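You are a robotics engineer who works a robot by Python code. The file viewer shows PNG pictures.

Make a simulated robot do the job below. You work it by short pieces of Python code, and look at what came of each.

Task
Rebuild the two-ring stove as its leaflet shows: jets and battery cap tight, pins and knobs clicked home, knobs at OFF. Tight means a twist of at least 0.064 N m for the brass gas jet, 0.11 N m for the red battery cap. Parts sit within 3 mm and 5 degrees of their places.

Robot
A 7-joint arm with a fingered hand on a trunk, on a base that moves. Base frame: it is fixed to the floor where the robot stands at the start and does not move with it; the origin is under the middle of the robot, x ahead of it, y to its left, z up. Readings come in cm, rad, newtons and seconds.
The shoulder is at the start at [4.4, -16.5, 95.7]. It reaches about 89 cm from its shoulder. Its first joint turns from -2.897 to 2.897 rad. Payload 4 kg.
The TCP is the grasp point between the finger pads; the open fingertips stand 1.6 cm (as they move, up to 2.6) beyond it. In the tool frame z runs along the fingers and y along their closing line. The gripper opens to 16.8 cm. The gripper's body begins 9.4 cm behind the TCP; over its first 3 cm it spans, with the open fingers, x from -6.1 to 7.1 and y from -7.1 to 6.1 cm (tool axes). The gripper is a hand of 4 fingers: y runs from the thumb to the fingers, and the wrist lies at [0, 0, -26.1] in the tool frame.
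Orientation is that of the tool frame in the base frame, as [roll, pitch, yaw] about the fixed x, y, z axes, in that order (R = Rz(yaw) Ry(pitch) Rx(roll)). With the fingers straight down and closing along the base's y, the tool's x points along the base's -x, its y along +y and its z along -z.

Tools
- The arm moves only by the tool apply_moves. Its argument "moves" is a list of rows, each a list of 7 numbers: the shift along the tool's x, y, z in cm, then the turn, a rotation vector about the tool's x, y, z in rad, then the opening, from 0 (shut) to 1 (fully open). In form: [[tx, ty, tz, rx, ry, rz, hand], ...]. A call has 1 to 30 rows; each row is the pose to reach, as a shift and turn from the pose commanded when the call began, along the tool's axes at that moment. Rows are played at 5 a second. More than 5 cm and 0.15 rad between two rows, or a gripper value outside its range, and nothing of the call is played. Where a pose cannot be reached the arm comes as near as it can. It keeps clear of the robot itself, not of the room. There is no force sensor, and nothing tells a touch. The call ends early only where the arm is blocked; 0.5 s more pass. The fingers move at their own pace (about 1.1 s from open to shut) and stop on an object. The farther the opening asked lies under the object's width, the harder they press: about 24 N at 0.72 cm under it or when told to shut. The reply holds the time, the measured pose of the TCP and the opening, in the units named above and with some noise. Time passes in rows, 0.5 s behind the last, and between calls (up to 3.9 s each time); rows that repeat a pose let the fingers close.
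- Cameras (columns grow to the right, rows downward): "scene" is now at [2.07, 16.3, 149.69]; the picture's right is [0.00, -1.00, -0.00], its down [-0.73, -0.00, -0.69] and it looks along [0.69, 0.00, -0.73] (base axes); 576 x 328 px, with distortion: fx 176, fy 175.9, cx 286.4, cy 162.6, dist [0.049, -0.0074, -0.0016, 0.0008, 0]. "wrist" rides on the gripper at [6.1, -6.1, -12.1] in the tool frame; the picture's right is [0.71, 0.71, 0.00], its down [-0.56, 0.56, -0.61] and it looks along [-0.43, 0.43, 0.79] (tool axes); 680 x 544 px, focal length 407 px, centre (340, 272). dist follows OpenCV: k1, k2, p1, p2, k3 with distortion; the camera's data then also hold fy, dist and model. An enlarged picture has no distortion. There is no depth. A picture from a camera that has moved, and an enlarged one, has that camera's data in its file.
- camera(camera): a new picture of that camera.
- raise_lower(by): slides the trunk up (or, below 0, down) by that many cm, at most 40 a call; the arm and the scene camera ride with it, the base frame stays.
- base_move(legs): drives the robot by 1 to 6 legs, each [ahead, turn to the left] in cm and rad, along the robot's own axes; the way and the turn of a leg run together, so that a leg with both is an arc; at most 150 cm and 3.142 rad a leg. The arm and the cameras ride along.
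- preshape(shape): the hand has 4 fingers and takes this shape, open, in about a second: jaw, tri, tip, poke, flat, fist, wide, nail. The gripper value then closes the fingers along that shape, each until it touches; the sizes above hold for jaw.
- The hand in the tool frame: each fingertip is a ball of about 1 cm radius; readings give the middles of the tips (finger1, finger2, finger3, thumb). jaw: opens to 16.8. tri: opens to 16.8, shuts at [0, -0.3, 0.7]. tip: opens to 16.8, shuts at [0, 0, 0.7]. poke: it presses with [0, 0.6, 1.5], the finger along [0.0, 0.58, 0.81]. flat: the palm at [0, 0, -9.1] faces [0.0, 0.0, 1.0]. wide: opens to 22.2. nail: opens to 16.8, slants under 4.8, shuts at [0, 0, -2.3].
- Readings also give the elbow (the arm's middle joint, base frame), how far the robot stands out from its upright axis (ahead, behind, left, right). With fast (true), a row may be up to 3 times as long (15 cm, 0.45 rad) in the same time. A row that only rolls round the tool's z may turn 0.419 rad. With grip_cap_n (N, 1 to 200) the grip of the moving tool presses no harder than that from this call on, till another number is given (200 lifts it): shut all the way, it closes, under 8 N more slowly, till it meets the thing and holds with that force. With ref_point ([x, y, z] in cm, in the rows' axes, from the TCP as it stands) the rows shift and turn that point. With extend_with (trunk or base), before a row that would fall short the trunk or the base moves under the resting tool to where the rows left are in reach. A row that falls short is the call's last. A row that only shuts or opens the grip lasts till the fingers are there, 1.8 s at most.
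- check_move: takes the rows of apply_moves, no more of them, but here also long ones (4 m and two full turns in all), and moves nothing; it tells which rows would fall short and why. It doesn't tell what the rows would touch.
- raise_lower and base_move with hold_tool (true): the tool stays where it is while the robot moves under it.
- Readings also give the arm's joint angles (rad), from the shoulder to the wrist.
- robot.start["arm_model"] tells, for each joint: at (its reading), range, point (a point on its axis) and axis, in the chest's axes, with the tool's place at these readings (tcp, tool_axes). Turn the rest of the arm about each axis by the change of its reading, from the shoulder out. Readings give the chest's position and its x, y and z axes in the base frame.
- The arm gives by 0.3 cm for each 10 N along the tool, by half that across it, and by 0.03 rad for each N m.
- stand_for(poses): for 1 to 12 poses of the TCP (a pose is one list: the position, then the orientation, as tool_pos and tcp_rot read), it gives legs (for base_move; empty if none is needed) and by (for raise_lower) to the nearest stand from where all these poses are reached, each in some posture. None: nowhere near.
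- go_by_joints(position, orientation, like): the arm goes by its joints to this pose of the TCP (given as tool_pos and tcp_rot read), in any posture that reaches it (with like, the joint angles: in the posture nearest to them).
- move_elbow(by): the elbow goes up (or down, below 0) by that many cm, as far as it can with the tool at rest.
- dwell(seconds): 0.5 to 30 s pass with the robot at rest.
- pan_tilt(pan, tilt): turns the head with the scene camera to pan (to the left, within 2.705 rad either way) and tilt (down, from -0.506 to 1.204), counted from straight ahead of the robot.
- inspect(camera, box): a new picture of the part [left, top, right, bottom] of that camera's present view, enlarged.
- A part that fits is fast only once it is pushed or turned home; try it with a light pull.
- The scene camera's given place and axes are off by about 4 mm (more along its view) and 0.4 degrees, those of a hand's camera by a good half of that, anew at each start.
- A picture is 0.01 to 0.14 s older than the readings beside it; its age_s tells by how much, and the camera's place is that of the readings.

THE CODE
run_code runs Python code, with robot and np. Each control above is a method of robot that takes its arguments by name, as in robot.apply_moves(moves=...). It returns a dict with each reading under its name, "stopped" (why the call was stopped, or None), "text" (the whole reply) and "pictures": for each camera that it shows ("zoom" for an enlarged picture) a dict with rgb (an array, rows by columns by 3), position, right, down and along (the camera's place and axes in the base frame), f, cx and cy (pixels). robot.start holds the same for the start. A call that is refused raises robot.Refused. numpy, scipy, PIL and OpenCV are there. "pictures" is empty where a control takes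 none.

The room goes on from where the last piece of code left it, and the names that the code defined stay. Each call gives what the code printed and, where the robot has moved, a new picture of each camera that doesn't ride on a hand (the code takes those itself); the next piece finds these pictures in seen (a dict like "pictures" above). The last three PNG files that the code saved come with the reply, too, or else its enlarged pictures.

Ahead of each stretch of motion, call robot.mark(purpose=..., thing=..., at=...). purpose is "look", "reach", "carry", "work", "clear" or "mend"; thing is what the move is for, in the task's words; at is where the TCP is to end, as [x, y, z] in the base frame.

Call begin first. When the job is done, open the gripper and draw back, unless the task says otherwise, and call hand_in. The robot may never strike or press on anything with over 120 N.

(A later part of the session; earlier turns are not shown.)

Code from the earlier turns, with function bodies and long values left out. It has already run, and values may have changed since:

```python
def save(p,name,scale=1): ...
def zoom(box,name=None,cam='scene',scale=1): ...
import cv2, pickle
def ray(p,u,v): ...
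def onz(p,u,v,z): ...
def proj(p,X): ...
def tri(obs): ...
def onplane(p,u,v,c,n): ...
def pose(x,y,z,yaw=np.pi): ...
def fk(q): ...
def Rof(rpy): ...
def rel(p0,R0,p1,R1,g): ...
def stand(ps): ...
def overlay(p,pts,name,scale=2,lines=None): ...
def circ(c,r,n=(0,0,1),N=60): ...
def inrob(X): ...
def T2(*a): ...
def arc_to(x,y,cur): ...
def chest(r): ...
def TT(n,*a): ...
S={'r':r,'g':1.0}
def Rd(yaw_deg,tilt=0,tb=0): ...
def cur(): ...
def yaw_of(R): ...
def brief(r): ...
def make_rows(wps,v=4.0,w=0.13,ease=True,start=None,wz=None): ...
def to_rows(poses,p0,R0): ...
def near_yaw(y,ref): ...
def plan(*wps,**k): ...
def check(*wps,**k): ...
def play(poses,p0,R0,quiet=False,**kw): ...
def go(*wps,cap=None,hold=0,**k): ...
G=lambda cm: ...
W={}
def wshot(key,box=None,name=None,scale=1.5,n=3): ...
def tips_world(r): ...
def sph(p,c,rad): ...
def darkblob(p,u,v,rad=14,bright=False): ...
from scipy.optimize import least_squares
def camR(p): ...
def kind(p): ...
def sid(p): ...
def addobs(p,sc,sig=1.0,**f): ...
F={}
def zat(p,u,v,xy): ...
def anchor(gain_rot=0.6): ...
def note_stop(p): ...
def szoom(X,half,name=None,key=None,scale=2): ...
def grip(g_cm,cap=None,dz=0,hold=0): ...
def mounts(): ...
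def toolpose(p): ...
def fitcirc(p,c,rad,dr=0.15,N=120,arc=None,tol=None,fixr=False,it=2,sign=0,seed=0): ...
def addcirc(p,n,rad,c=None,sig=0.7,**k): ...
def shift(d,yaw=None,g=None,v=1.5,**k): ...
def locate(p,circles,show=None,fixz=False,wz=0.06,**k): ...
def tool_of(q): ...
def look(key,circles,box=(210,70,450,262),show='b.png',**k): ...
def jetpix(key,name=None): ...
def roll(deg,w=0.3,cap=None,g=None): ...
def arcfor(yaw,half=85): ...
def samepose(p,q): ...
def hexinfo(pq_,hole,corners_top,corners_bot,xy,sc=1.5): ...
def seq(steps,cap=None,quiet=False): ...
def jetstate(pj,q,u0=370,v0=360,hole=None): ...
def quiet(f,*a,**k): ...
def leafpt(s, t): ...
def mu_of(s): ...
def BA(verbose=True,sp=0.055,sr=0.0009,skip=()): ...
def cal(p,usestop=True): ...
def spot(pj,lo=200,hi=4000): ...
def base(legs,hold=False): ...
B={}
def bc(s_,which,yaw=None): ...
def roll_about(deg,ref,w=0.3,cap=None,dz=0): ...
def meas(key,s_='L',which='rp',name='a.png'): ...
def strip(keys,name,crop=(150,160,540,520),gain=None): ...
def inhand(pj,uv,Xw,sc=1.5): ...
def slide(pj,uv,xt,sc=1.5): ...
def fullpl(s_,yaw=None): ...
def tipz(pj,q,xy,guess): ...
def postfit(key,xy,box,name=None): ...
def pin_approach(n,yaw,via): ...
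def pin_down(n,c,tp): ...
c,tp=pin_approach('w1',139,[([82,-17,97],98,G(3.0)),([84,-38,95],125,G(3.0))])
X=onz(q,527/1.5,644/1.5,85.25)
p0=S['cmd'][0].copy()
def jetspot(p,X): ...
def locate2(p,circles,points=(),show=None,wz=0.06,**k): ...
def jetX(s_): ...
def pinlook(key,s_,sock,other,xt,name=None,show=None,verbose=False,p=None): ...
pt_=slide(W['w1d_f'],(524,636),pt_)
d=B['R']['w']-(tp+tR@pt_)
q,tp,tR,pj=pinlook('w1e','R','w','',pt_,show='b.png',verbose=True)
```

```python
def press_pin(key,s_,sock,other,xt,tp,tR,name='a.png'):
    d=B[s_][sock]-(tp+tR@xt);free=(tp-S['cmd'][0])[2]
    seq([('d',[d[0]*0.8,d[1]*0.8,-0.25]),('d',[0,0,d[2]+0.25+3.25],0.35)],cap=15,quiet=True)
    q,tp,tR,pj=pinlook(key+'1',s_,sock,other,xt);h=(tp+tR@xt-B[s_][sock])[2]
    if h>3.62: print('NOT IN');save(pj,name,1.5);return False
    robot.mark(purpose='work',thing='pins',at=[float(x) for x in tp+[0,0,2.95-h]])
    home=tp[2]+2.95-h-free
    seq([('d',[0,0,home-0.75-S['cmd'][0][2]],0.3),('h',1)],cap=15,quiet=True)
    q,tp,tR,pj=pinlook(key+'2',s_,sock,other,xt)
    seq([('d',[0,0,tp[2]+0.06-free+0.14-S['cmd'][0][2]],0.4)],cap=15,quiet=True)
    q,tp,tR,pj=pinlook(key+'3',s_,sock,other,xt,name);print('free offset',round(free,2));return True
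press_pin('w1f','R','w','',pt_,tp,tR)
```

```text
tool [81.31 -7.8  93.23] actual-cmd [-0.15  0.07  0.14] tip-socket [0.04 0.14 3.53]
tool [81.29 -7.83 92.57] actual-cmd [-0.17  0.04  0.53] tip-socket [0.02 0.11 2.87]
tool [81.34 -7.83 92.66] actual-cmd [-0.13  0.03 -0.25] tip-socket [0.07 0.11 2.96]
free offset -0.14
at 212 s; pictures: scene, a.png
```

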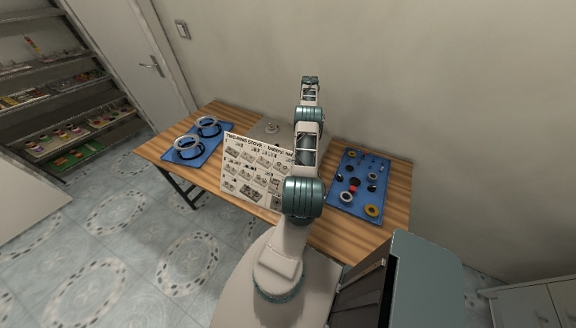

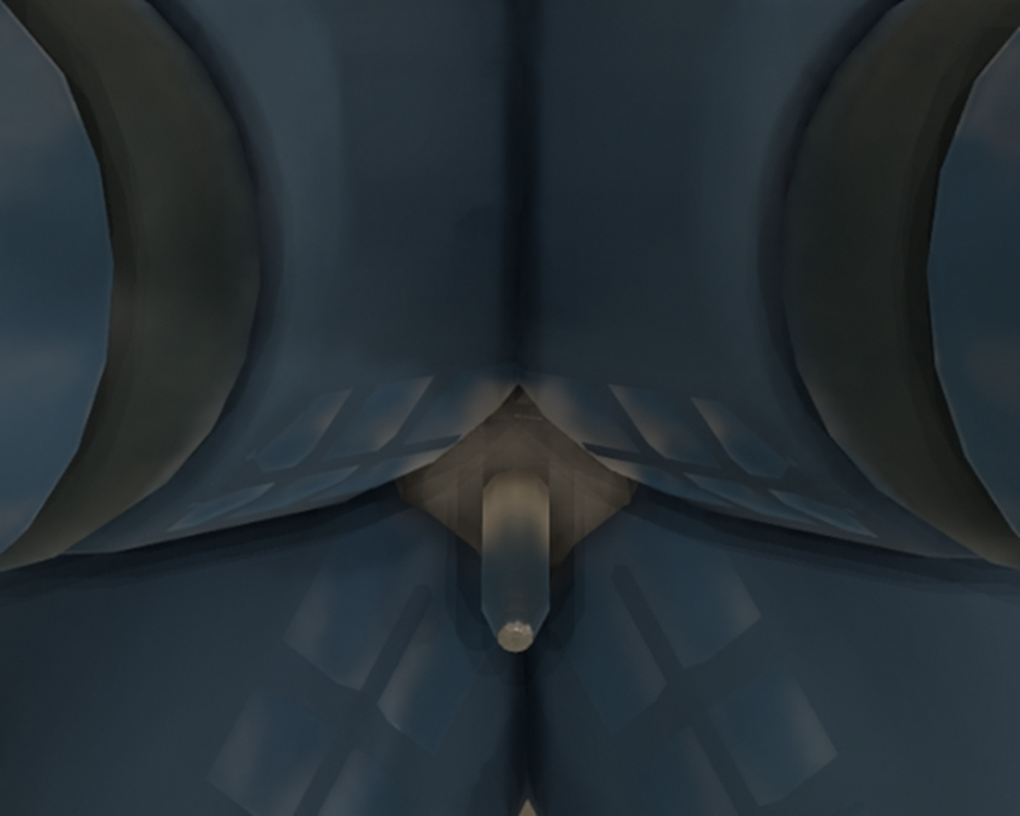

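```python
def release_pin(key,s_,sock,other,name='c.png'):
    robot.mark(purpose='clear',thing='pins',at=[float(x) for x in B[s_][sock]+[0,0,5.5]])
    seq([('d',[0,0,-0.1]),('g',1.9),('d',[0,0,3.5],1.7)],cap=15,quiet=True)
    p=wshot(key,(190,0,500,248),n=2);note_stop(p)
    q=quiet(locate2,p,[(B[s_][o],0.599,dict(fixr=True)) for o in other]+[fullpl(s_)],[(jetX(s_),jetspot(p,jetX(s_)))])
    pj=wshot(key+'_f',[305,155,375,235],n=2);c=B[s_][sock]
    overlay(samepose(pj,q),[circ(c,0.6),circ(c,0.5),circ(c+[0,0,2.96],0.06,N=12)],name,1.5)
release_pin('w1r','R','w','')
c,tp=pin_approach('r2',139,[([81.3,-12,98],176,G(3.0)),([83.5,-33,95.5],150,G(3.0))])
```

```text
t 216.7 tcp [84.55, -41.03, 89.09] rot [-3.14, -0.003, 2.425] yaw 138.9 w 3.01 stopped None
  q [1.85, -0.176, 1.012, 0.899, -0.003, 1.234, -0.932] chest [16.63, -38.9, 110.57] shoulder [ 32.54 -37.11] elbow [56.64, -38.88, 121.49]
  tips [[2.37, -0.01, 0.67], [0.0, 2.41, 0.69], [-2.57, -0.06, 0.66], [-0.01, -2.39, 0.69]]
post [ 84.7  -41.09  82.27] r 0.700 share 0.74 post-tool [ 0.12  0.01 -6.83]
at 217 s; pictures: scene, c.png, b.png
```

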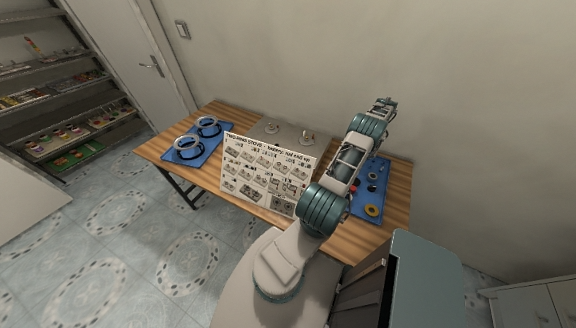

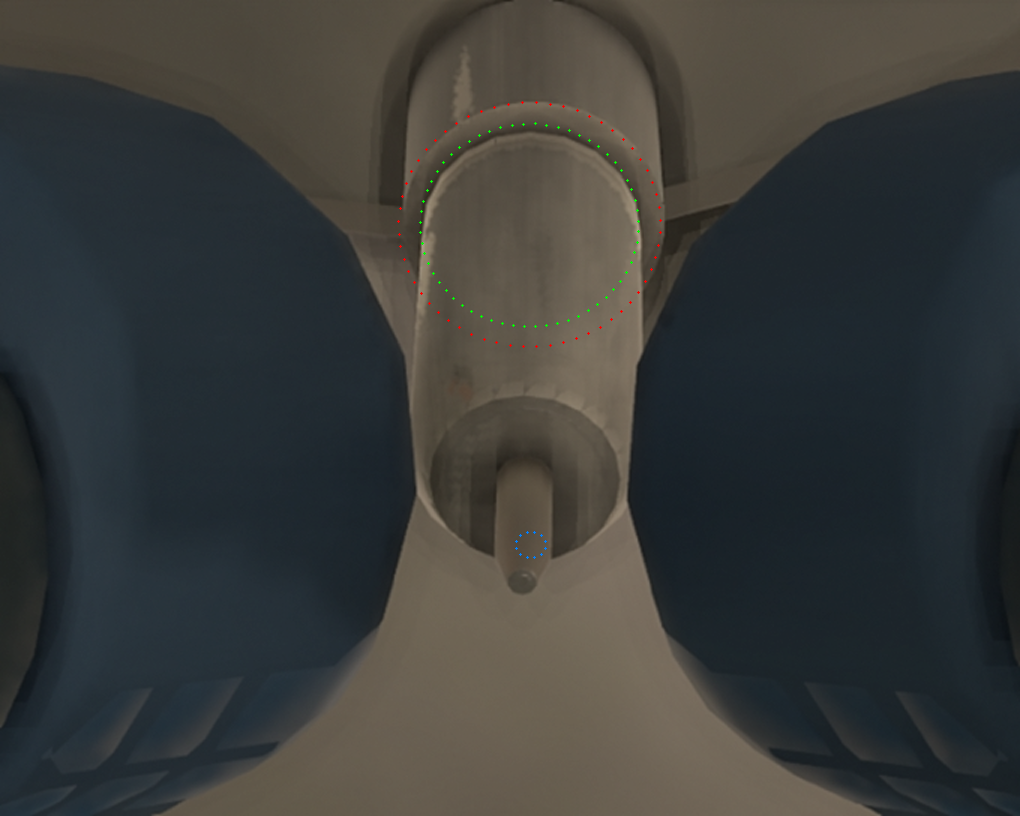

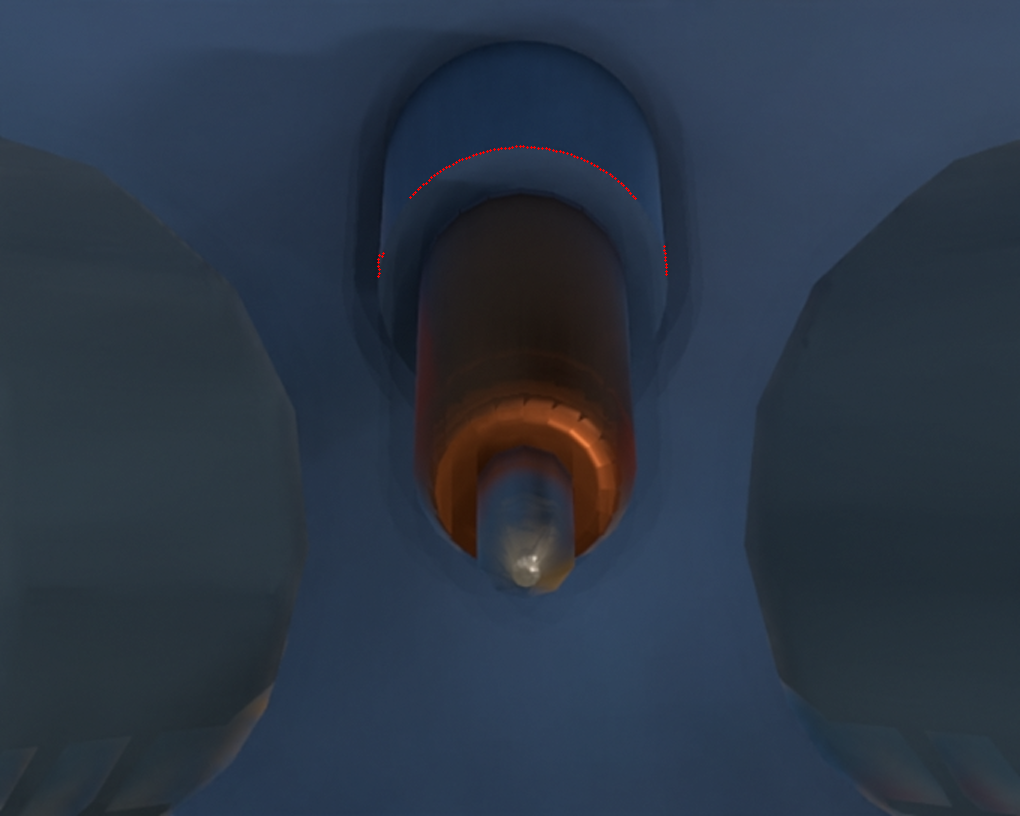

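```python
sz=szoom(np.array([80.8,-10.6,91.5]),9,key='pinsR');qs=cal(sz)
overlay(qs,[np.vstack([circ(B['R'][k],0.6,N=24) for k in 'rw']),np.array([B['R'][k]+[0,0,2.96] for k in 'rw']+[jetX('R')])],'a.png',2)
```

```text
at 217 s; pictures: a.png
```

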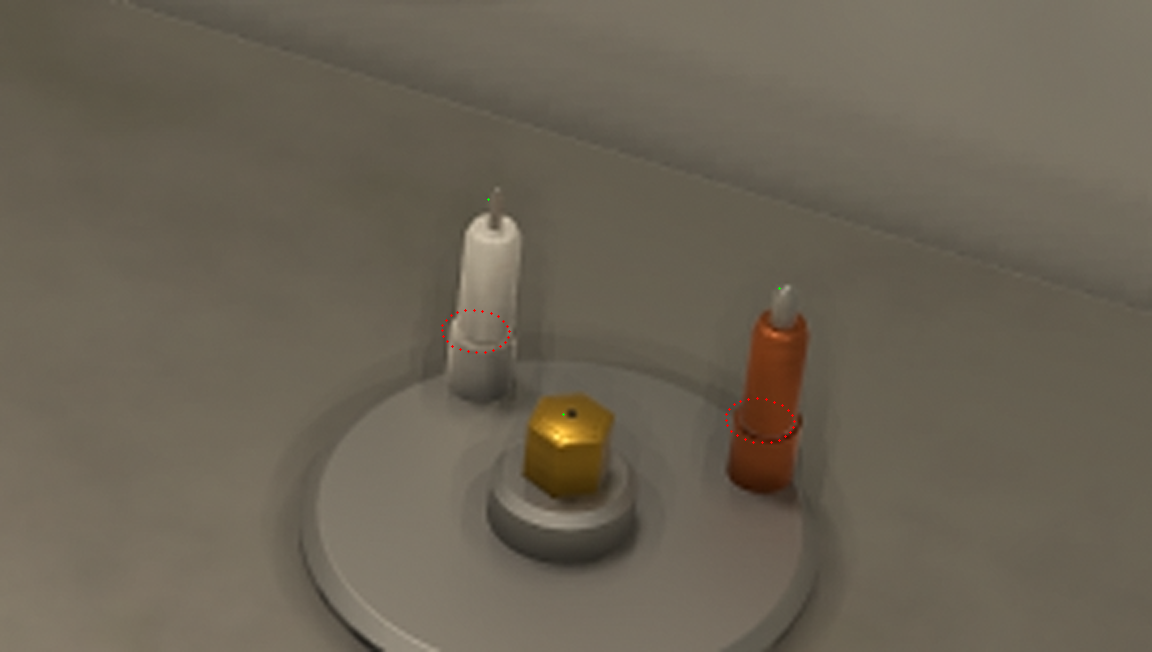

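```python
def pin_down(n,c,tp):
    d=np.r_[c[:2],84.3]-tp;p0=S['cmd'][0].copy()
    r=go((p0+[d[0]*0.6,d[1]*0.8,-2.0],S['yaw'],G(3.0)),(p0+d*[0.6,0.8,1],S['yaw'],G(3.0)),v=1.6)
    return postfit(n+'b',c,[295,175,385,270],'a.png')
c2,tp=pin_down('r2',c,tp)
```

```text
t 218.1 tcp [84.66, -40.94, 84.24] rot [-3.14, -0.003, 2.425] yaw 138.9 w 3.01 stopped None
  q [1.84, -0.166, 1.096, 0.916, 0.0, 1.131, -0.935] chest [16.64, -38.91, 110.57] shoulder [ 32.59 -36.95] elbow [57.6, -38.67, 119.37]
  tips [[2.37, -0.01, 0.67], [0.0, 2.41, 0.69], [-2.57, -0.06, 0.66], [-0.01, -2.39, 0.69]]
post [ 84.63 -41.05  82.27] r 0.700 share 0.88 post-tool [ 0.   -0.09 -2.01]
at 218 s; pictures: scene, a.png
```

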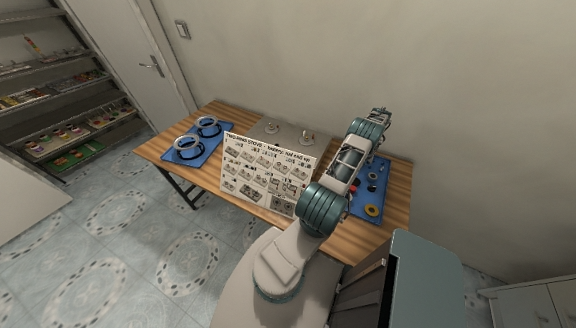

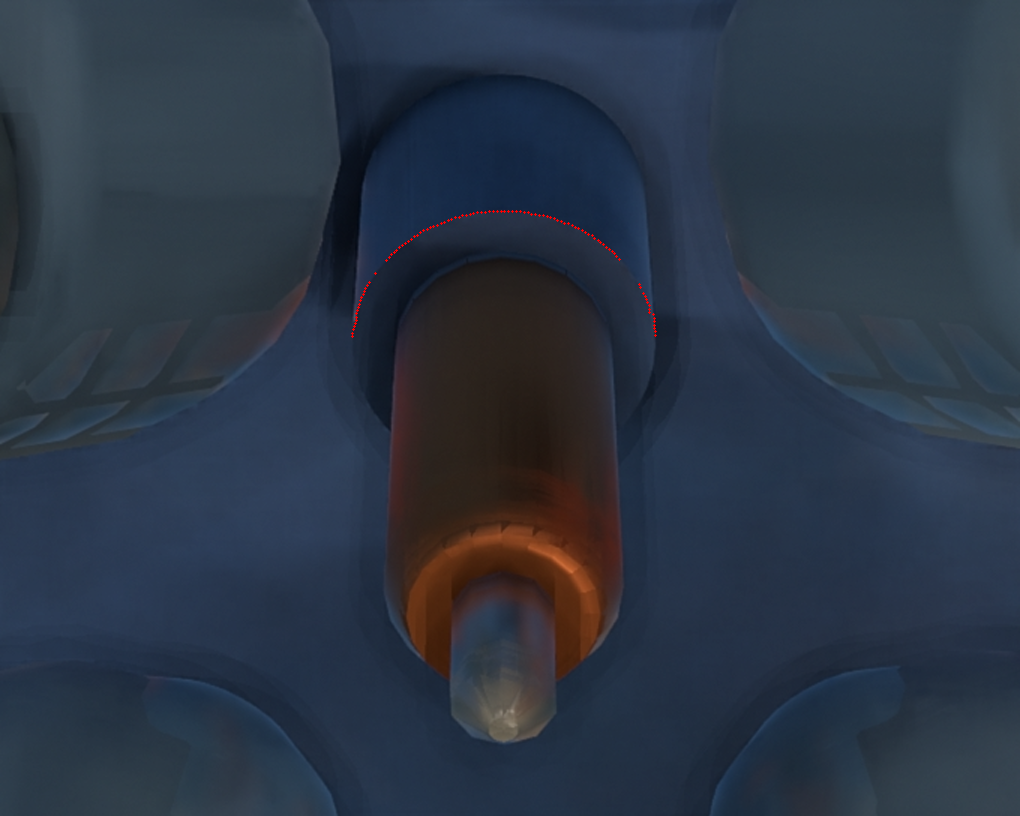

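```python
r=seq([('d',[-0.08,-0.08,0]),('g',0)],cap=15)
pj=wshot('r2c_f',[300,200,380,280],'a.png',1.5,n=2);note_stop(pj)
robot.mark(purpose='carry',thing='pins',at=[80.07,9.65,92.6])
p0=S['cmd'][0].copy()
r=go((p0+[0,0,1.0],139,0),(p0+[0,0,2.2],139,0),(p0+[-0.2,0.5,7.0],132,0),([83.3,-32.3,98.3],89,0))
r=base([arc_to(13.9,-3.5,chest(r))])
pj=wshot('r2d_f',[300,200,380,280],'b.png',1.5,n=2);note_stop(pj)
p=wshot('r2d',[190,0,500,248],'c.png')
```

```text
t 219.9 tcp [84.43, -41.05, 84.2] rot [-3.14, -0.001, 2.427] yaw 139.1 w 0.39 stopped None
  q [1.843, -0.169, 1.087, 0.934, 0.0, 1.122, -0.935] chest [16.64, -38.91, 110.56] shoulder [ 32.58 -37.  ] elbow [57.46, -39.05, 119.33]
  tips [[1.1, -0.01, 0.58], [0.02, 1.16, 0.71], [-1.31, 0.05, 0.76], [0.01, -1.11, 0.72]]
t 222.3 tcp [83.28, -32.38, 98.05] rot [3.138, 0.002, 1.555] yaw 89.1 w 0.36 stopped None
  q [1.658, -0.098, 0.806, 0.953, 0.01, 1.377, 0.038] chest [16.64, -38.92, 110.57] shoulder [ 33.06 -33.98] elbow [54.23, -33.11, 126.1]
  tips [[1.1, -0.01, 0.58], [0.03, 1.26, 0.81], [-1.22, 0.01, 0.82], [0.01, -1.11, 0.72]]
t 225.2 tcp [79.73, 9.46, 98.24] rot [3.138, 0.001, 1.657] yaw 94.9 w 0.38 stopped None
  q [1.658, -0.096, 0.81, 0.948, 0.009, 1.381, 0.038] chest [13.95, -3.65, 110.61] shoulder [29.78  2.92] elbow [51.21, 5.84, 125.98]
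  tips [[1.1, -0.01, 0.58], [-0.03, 1.18, 0.75], [-1.22, 0.01, 0.82], [0.01, -1.11, 0.72]]
  base [13.95, -3.65, 1.695] heading 97.1
at 225 s; pictures: scene, a.png, b.png, c.png
```

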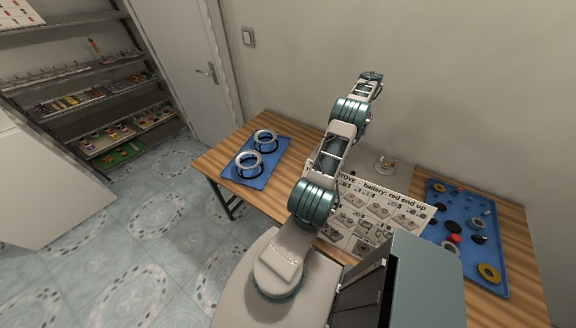

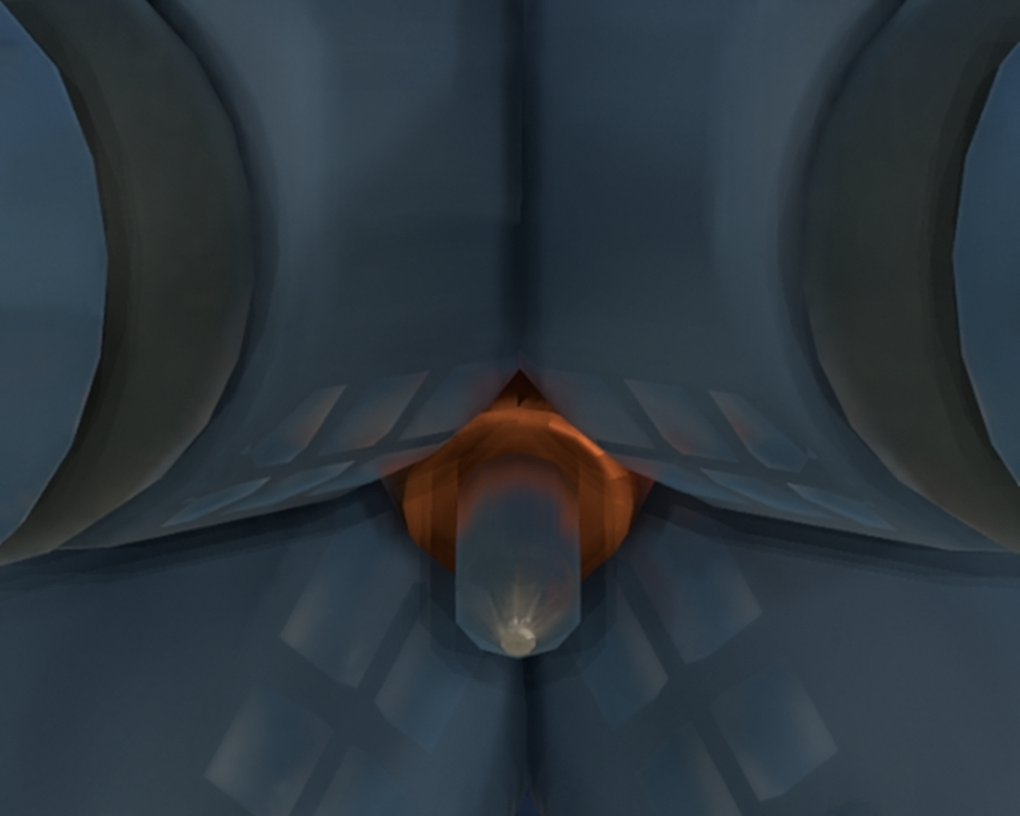

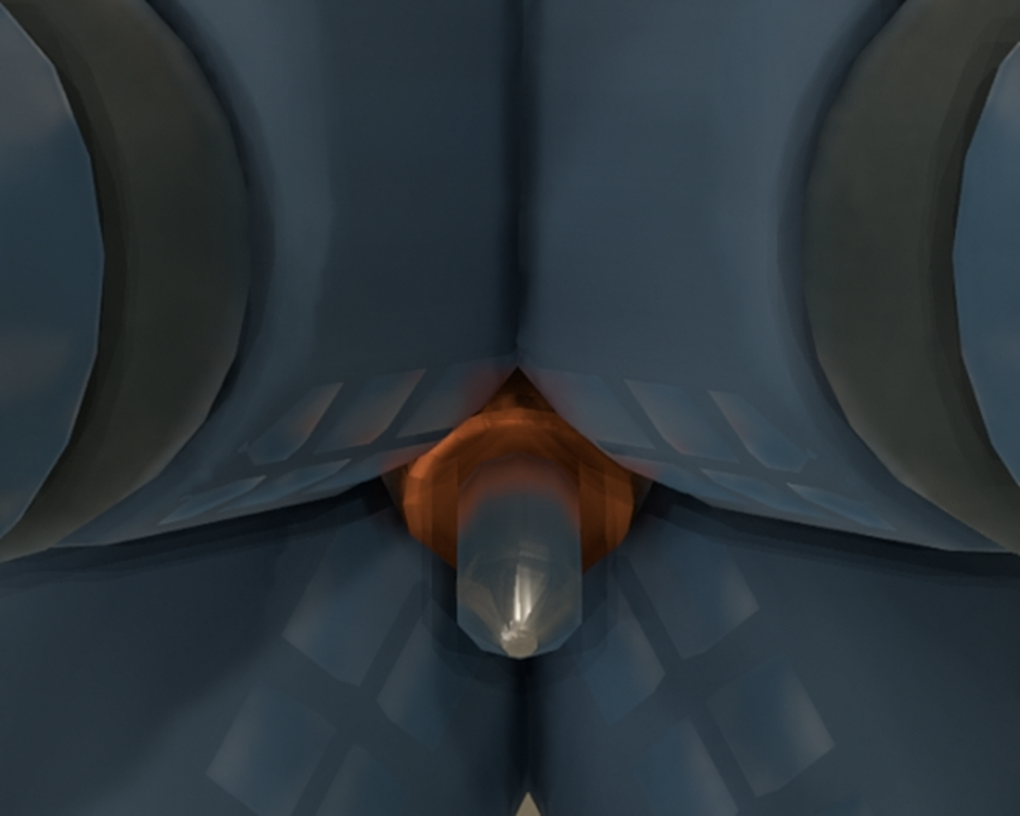

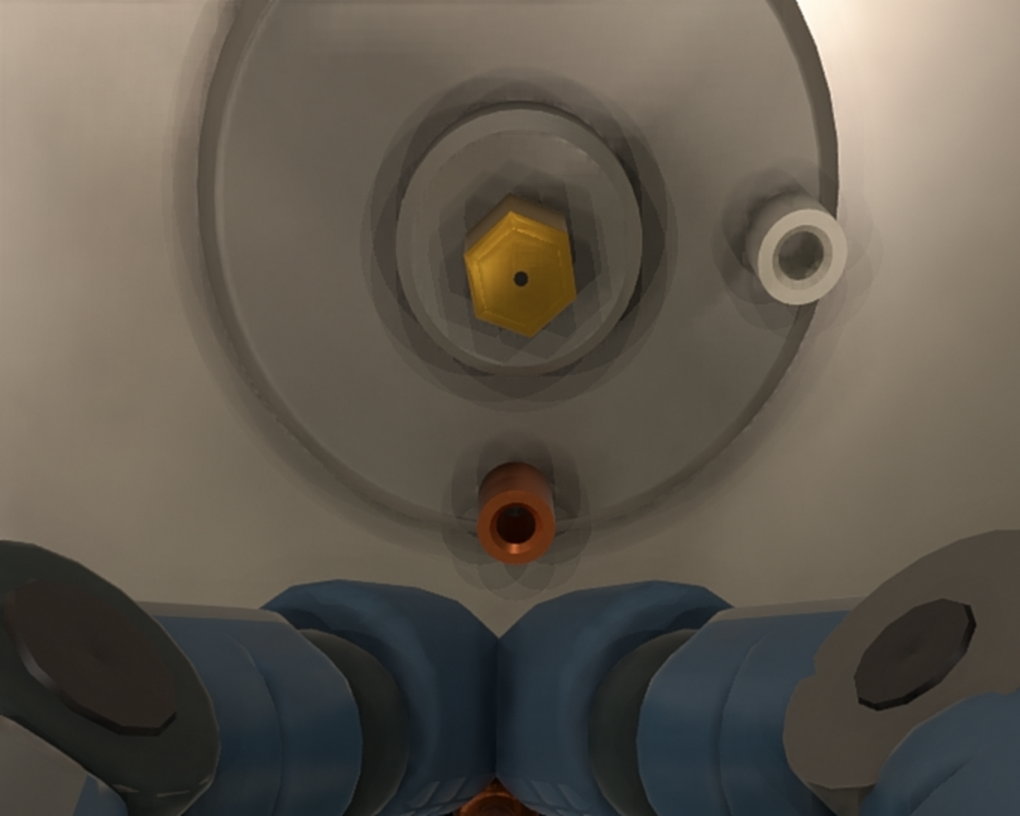

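```python
pt_=inhand(W['r2c_f'],(518,641),[84.67,-41.06,85.25]);print(pt_);pt_=slide(W['r2d_f'],(520,641),pt_);print(pt_)
q,tp,tR,pj=pinlook('r2d','L','r','rw',pt_,verbose=True,p=W['r2d'])
d=B['L']['r']-(tp+tR@pt_)
r=shift([d[0]*0.85,d[1]*0.85,d[2]+4.3])
q,tp,tR,pj=pinlook('r2e','L','r','w',pt_)
e=(tp+tR@pt_-B['L']['r'])
if np.hypot(*e[:2])<0.2 and press_pin('r2f','L','r','w',pt_,tp,tR): print('pressed')
```

```text
ray miss [-0.13 -0.01 -0.1 ]
[-0.14  0.09 -0.93]
[-0.13  0.09 -0.93]
   circ [80.07  9.64 90.61] d [-0.1  -0.03] r 0.600/0.599 share 1.01
   circ [79.63 15.08 90.61] d [-0.1  -0.03] r 0.603/0.599 share 1.00
   circ [77.13 12.15 89.11] d [-0.09 -0.04] r 4.602/4.588 share 0.56
   point [77.13 12.15 91.75] d [-0.1  -0.03]
   shift [0.111, 0.027, -0.056]
tool [79.82  9.49 98.19] actual-cmd [ 0.09  0.03 -0.05] tip-socket [-0.15 -0.28  8.51]
t 226.5 tcp [79.8, 9.71, 93.87] rot [3.138, 0.001, 1.657] yaw 94.9 w 0.38 stopped None
  q [1.653, -0.094, 0.843, 1.038, 0.005, 1.257, 0.044] chest [13.95, -3.66, 110.61] shoulder [29.78  3.  ] elbow [51.69, 6.18, 125.44]
  tips [[1.1, -0.01, 0.58], [-0.03, 1.18, 0.75], [-1.22, 0.01, 0.82], [0.01, -1.11, 0.72]]
tool [79.86  9.74 93.87] actual-cmd [ 0.    0.05 -0.17] tip-socket [-0.11 -0.02  4.19]
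tool [80.03  9.77 93.15] actual-cmd [0.08 0.06 0.06] tip-socket [0.05 0.01 3.48]
tool [80.06  9.74 92.46] actual-cmd [0.12 0.02 0.42] tip-socket [ 0.09 -0.03  2.79]
tool [80.04  9.75 92.57] actual-cmd [ 0.09  0.03 -0.26] tip-socket [ 0.07 -0.02  2.89]
free offset -0.17
pressed
at 230 s; pictures: scene, a.png
```

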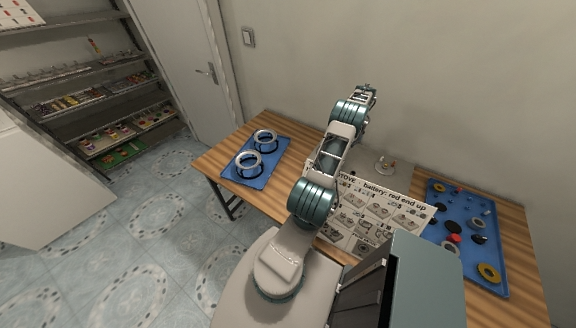

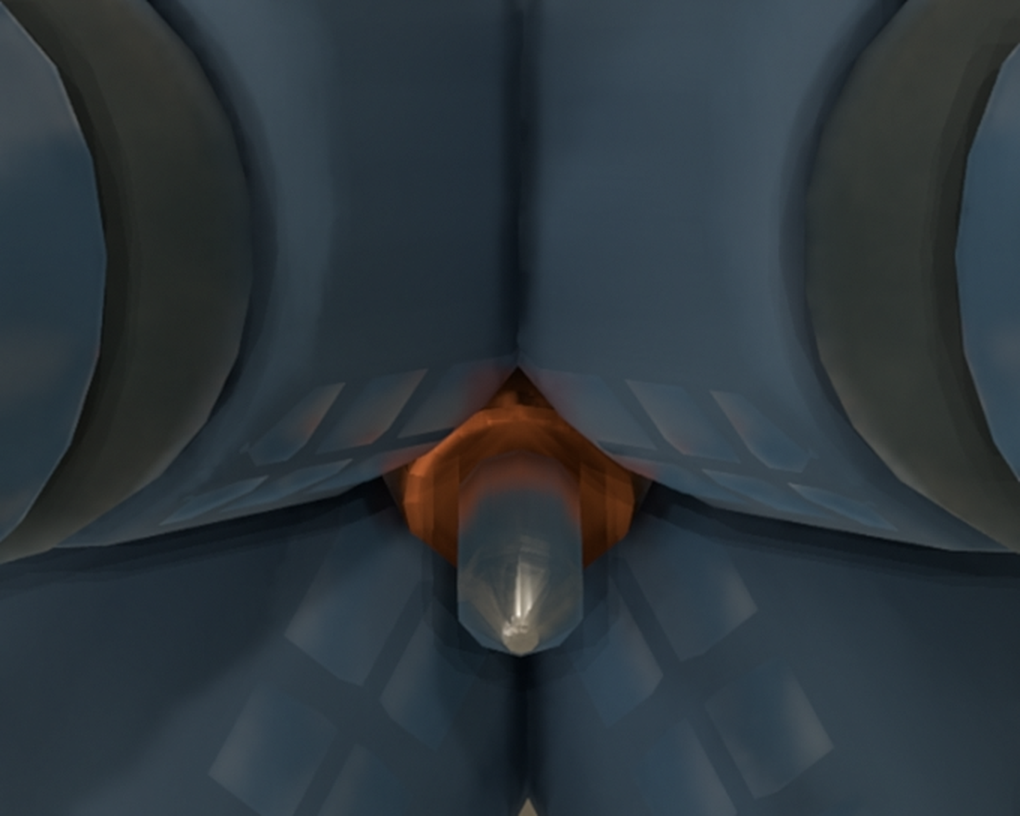

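```python
import inspect as _i
release_pin('r2r','L','r','w')
brief(S['r'])
print({k:np.round(v,2).tolist() for k,v in F.items()})
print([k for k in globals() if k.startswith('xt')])
```

```text
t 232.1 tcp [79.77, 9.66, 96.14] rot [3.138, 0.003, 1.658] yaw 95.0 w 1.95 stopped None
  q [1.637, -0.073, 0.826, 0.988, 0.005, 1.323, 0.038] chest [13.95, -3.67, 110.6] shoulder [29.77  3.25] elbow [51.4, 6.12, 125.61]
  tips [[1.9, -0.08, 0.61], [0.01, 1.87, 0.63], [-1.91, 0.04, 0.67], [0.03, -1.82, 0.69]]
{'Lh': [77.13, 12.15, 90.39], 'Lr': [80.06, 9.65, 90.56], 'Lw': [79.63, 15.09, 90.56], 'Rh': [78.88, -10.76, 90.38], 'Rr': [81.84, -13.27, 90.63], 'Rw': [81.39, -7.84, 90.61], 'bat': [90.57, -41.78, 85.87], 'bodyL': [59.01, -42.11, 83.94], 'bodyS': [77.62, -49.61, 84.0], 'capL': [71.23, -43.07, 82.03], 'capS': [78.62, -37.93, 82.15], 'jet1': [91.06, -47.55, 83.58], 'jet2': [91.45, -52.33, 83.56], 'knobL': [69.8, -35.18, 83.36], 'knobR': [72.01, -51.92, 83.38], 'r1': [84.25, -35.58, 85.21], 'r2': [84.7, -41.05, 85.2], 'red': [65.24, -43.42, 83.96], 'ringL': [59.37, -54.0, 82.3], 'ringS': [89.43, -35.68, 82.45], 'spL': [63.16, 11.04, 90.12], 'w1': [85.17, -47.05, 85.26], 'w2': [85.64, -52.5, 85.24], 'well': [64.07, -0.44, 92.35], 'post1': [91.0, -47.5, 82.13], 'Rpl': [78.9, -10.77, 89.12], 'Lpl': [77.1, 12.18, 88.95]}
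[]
at 232 s; pictures: scene, c.png
```

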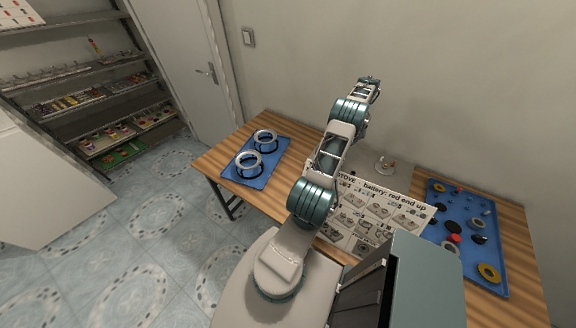

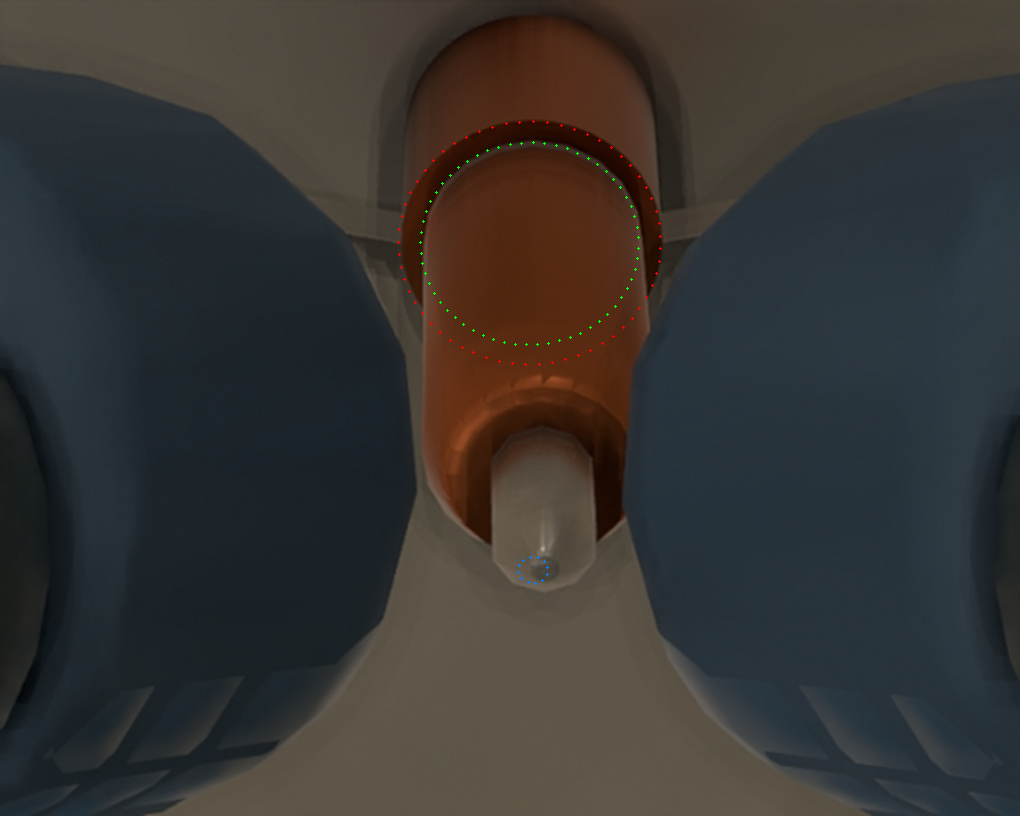

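```python
robot.mark(purpose='reach',thing='pins',at=[85.64,-52.5,84.3])
r=go(([79.7,9.6,98.5],125,G(3.0)),([79.0,8.5,99],156,G(3.0)))
l1=arc_to(16.7,-39.2,chest(S['r']));h1=chest(S['r'])[2]+l1[1];print(l1,np.degrees(h1))
r=base([l1,[0,np.radians(79)-h1]])
check(([85.0,-51.5,94],139,G(3.0)),([85.54,-52.5,89],139,G(3.0)),([85.64,-52.5,84.3],139,G(3.0)))
```

```text
t 234.6 tcp [79.06, 8.54, 98.95] rot [-3.141, 0.001, 2.726] yaw 156.2 w 2.89 stopped None
  q [1.785, -0.248, 0.777, 0.979, 0.009, 1.384, -1.007] chest [13.93, -3.67, 110.61] shoulder [29.71  0.8 ] elbow [50.35, 3.76, 126.91]
  tips [[2.39, -0.01, 0.74], [0.03, 2.36, 0.72], [-2.43, 0.01, 0.76], [0.08, -2.39, 0.7]]
[-35.650777463995865, -0.09342265713425135] 91.78153065880295
t 237.9 tcp [82.25, -47.52, 98.9] rot [-3.141, 0.004, 2.411] yaw 138.1 w 2.89 stopped None
  q [1.784, -0.246, 0.777, 0.981, 0.009, 1.384, -1.004] chest [16.86, -39.18, 110.63] shoulder [ 33.25 -39.76] elbow [53.68, -43.06, 126.78]
  tips [[2.39, -0.01, 0.74], [0.03, 2.36, 0.72], [-2.43, 0.01, 0.76], [0.08, -2.39, 0.7]]
  base [16.86, -39.18, 1.383] heading 79.2
6 every row is in reach
fingertips at the last pose, as now bent (base frame): [[83.9, -50.9, 83.6], [87.3, -50.7, 83.6], [87.5, -54.1, 83.6], [84.1, -54.3, 83.6]]
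at 238 s; pictures: scene
```

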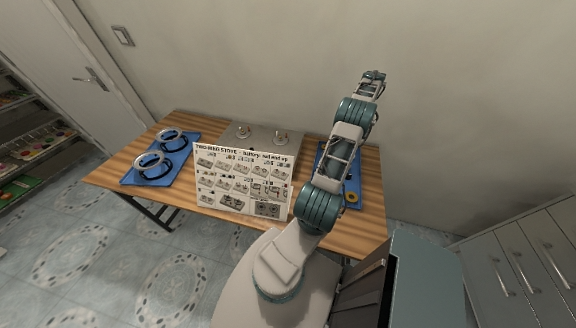

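```python
c,tp=pin_approach('w2',139,[([84.8,-51.5,94],139,G(3.0))])
print(c,tp)
```

```text
t 239.1 tcp [85.82, -52.4, 89.04] rot [-3.141, -0.002, 2.424] yaw 138.9 w 2.9 stopped None
  q [1.738, -0.105, 1.15, 0.649, 0.005, 1.344, -1.108] chest [16.87, -39.16, 110.63] shoulder [ 33.54 -39.02] elbow [58.2, -45.16, 117.91]
  tips [[2.39, -0.01, 0.74], [0.03, 2.36, 0.72], [-2.43, 0.01, 0.76], [0.08, -2.39, 0.7]]
post [ 85.68 -52.46  82.27] r 0.703 share 0.77 post-tool [-0.15 -0.05 -6.75]
[ 85.68 -52.46  82.27] [ 85.82 -52.41  89.02]
at 239 s; pictures: scene, b.png
```

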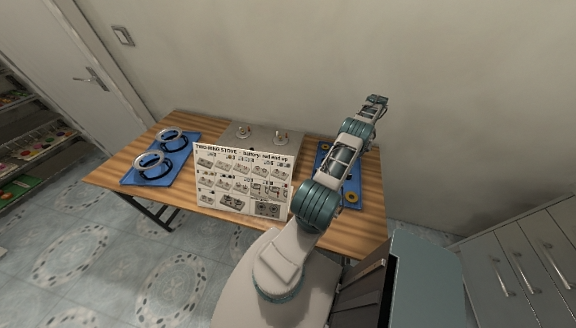

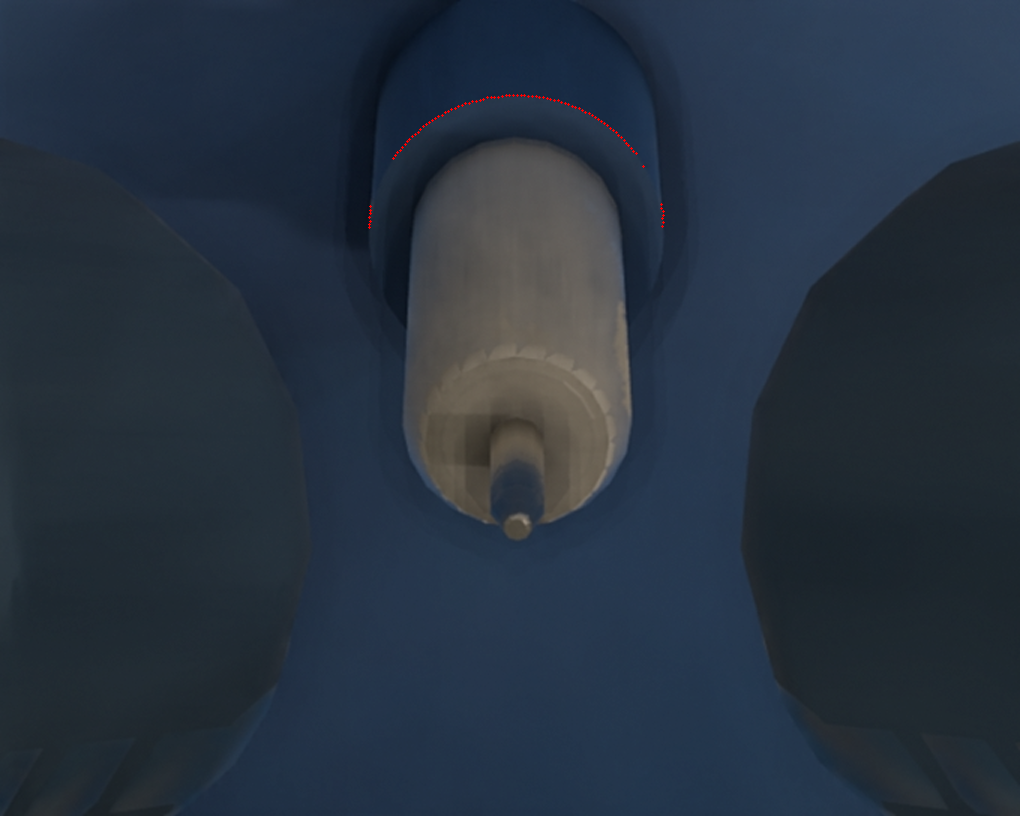

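```python
c2,tp2=pin_down('w2',c+[-0.08,0,0],tp)
print(c2,tp2)
```

```text
t 240.3 tcp [85.47, -52.51, 84.37] rot [-3.141, -0.002, 2.424] yaw 138.9 w 2.9 stopped None
  q [1.744, -0.112, 1.189, 0.738, 0.005, 1.216, -1.108] chest [16.88, -39.16, 110.63] shoulder [ 33.52 -39.12] elbow [58.28, -45.28, 117.37]
  tips [[2.39, -0.01, 0.74], [0.03, 2.36, 0.72], [-2.43, 0.01, 0.76], [0.08, -2.39, 0.7]]
post [ 85.68 -52.48  82.27] r 0.701 share 0.79 post-tool [ 0.2   0.01 -2.15]
[ 85.68 -52.48  82.27] [ 85.48 -52.48  84.42]
at 240 s; pictures: scene, a.png
```

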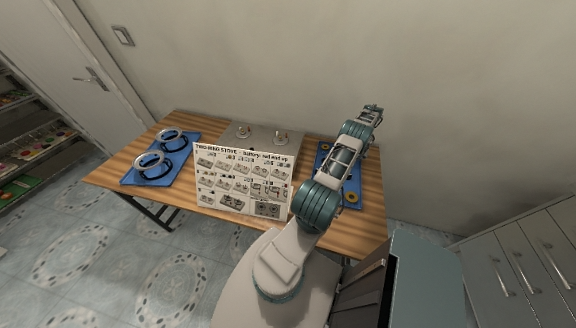

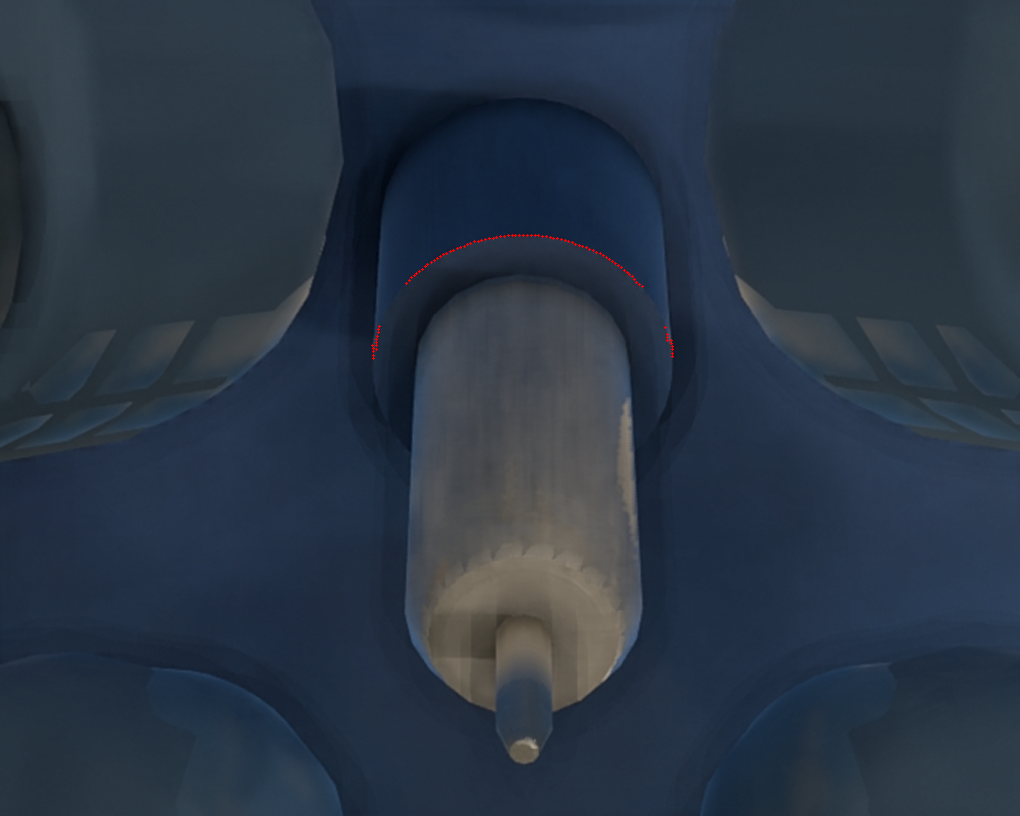

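```python
r=seq([('d',[0.13,0.0,-0.08]),('g',0),('h',1)],cap=15)
c3,tp3=postfit('w2c',c2,[295,175,385,270])
pj=wshot('w2g',[300,200,380,280],'a.png',1.5,n=2)
```

```text
t 242.1 tcp [85.81, -52.59, 84.21] rot [-3.141, 0.0, 2.424] yaw 138.9 w 0.67 stopped None
  q [1.738, -0.103, 1.208, 0.705, 0.005, 1.23, -1.11] chest [16.87, -39.16, 110.63] shoulder [ 33.54 -39.02] elbow [58.54, -45.48, 116.34]
  tips [[1.19, 0.02, 0.53], [-0.03, 1.22, 0.6], [-1.01, -0.05, 0.71], [0.04, -1.12, 0.6]]
post [ 85.48 -52.27  82.27] r 0.697 share 0.30 post-tool [-0.29  0.25 -1.97]
at 242 s; pictures: scene, a.png
```

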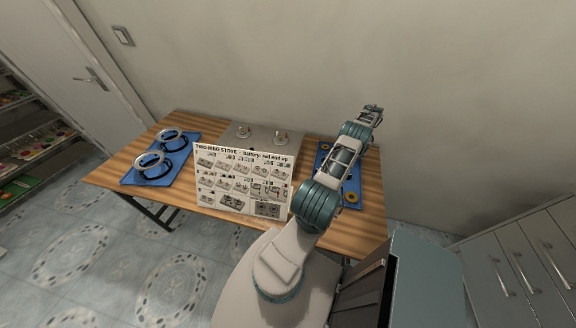

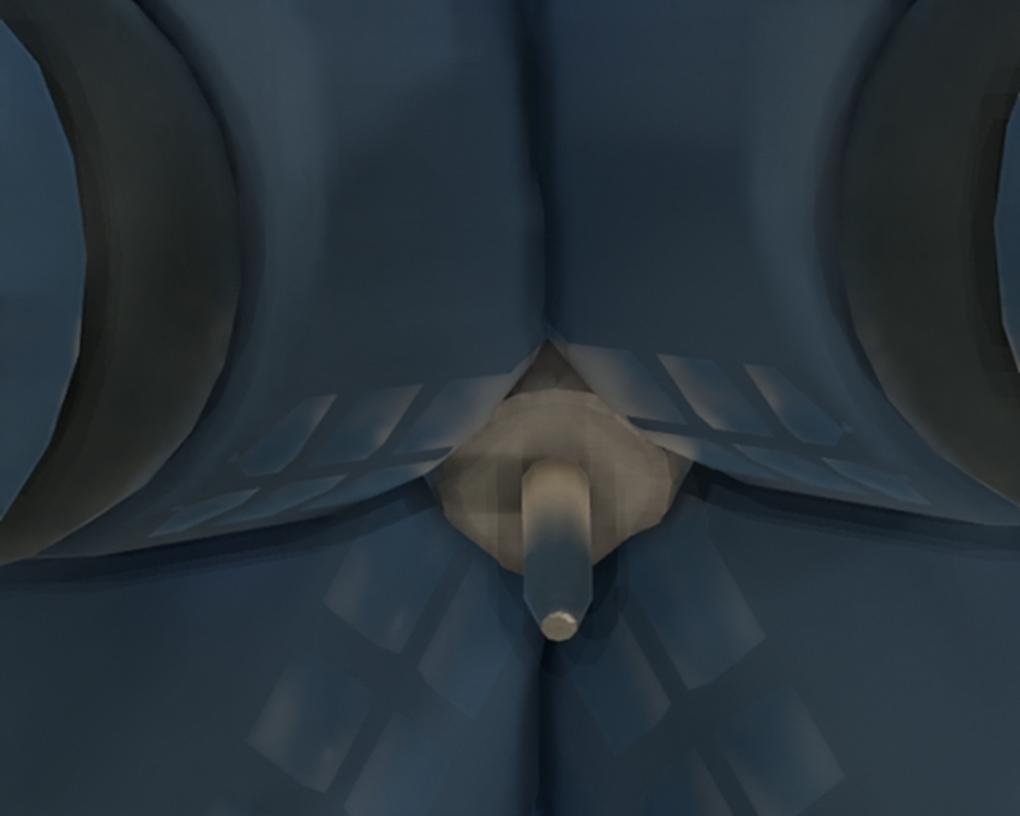

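```python
xt0=inhand(pj,(559,626),[85.68,-52.48,85.25]);print(xt0)
robot.mark(purpose='carry',thing='pins',at=[79.63,15.08,92.7])
p0=S['cmd'][0].copy()
r=seq([('d',[-0.05,0.04,1.0],0.5),('d',[0,0,1.6],0.8)],cap=15,quiet=True)
r=go((p0+[-0.3,0.3,7],141,0),([82.6,-47.5,98.7],160,0),cap=15)
pj=wshot('w2h',[300,200,380,280],'a.png',1.5,n=2)
```

```text
ray miss [0.07 0.05 0.06]
[ 0.07  0.07 -1.07]
t 245.0 tcp [82.73, -47.43, 98.65] rot [3.139, -0.003, 2.793] yaw 160.0 w 0.65 stopped None
  q [1.813, -0.281, 0.805, 0.939, -0.017, 1.398, -1.351] chest [16.88, -39.15, 110.62] shoulder [ 33.08 -40.16] elbow [54.12, -43.38, 126.19]
  tips [[1.19, 0.02, 0.53], [-0.03, 1.22, 0.6], [-1.01, -0.05, 0.71], [0.04, -1.12, 0.6]]
at 245 s; pictures: scene, a.png
```

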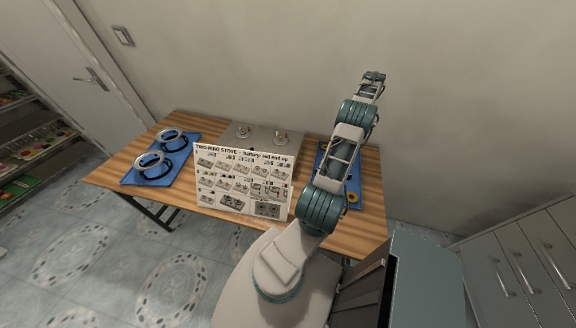

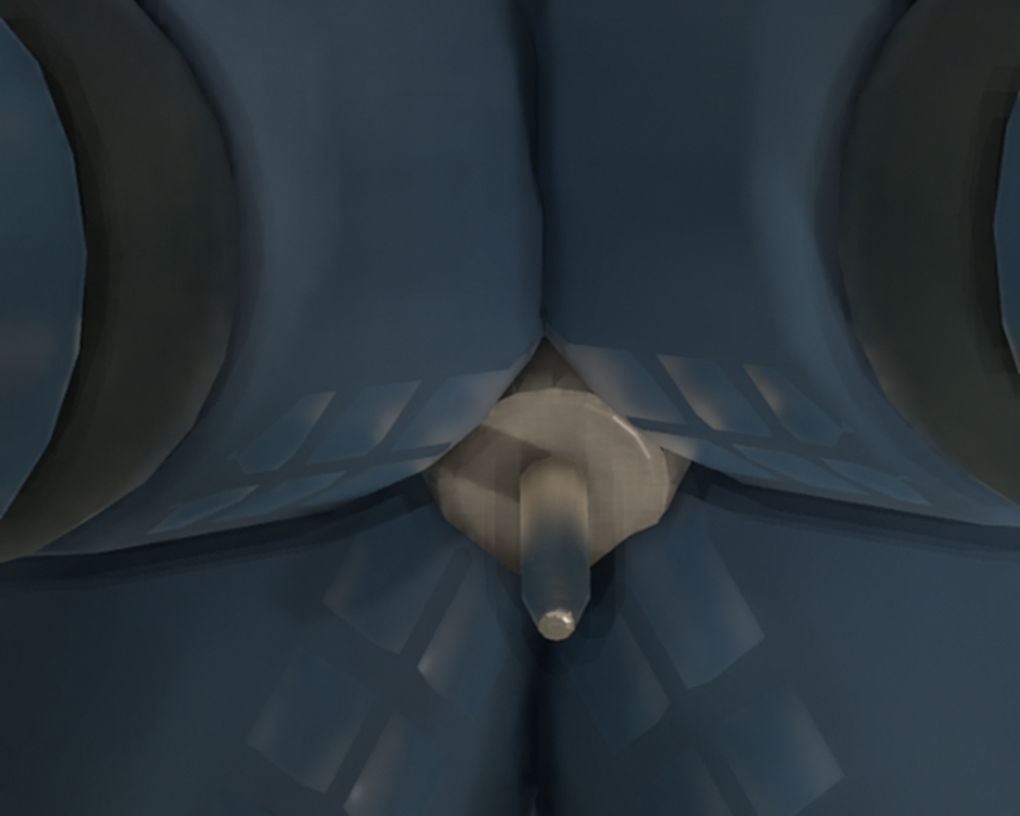

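```python
cx,cy,h=chest(S['r']);h2=np.radians(92)
r=base([[0,h2-h],arc_to(13.9,-3.3,(cx,cy,h2))])
xt=xt0+np.array([-0.007,-0.007,0])
sw=B['L']['w'];print(sw)
tgt=sw+[0,0,5.3]-Rd(180)@xt
print(tgt)
check((tgt+[0,-1.5,2.0],180,0),(tgt,180,0))
```

```text
t 248.1 tcp [78.84, 8.86, 98.65] rot [3.139, -0.003, 3.112] yaw 178.3 w 0.56 stopped None
  q [1.813, -0.278, 0.805, 0.935, -0.023, 1.403, -1.347] chest [13.58, -4.13, 110.52] shoulder [29.26  0.06] elbow [50.55, 3.61, 126.18]
  tips [[1.19, 0.02, 0.53], [-0.03, 1.22, 0.6], [-1.01, -0.05, 0.71], [0.04, -1.12, 0.6]]
  base [13.58, -4.13, 1.707] heading 97.8
[79.63 15.08 90.61]
[79.7  15.02 94.84]
3 every row is in reach
fingertips at the last pose, as now bent (base frame): [[78.4, 15.1, 94.3], [79.6, 16.3, 94.3], [80.6, 15.1, 94.2], [79.6, 14.0, 94.3]]
at 248 s; pictures: scene
```

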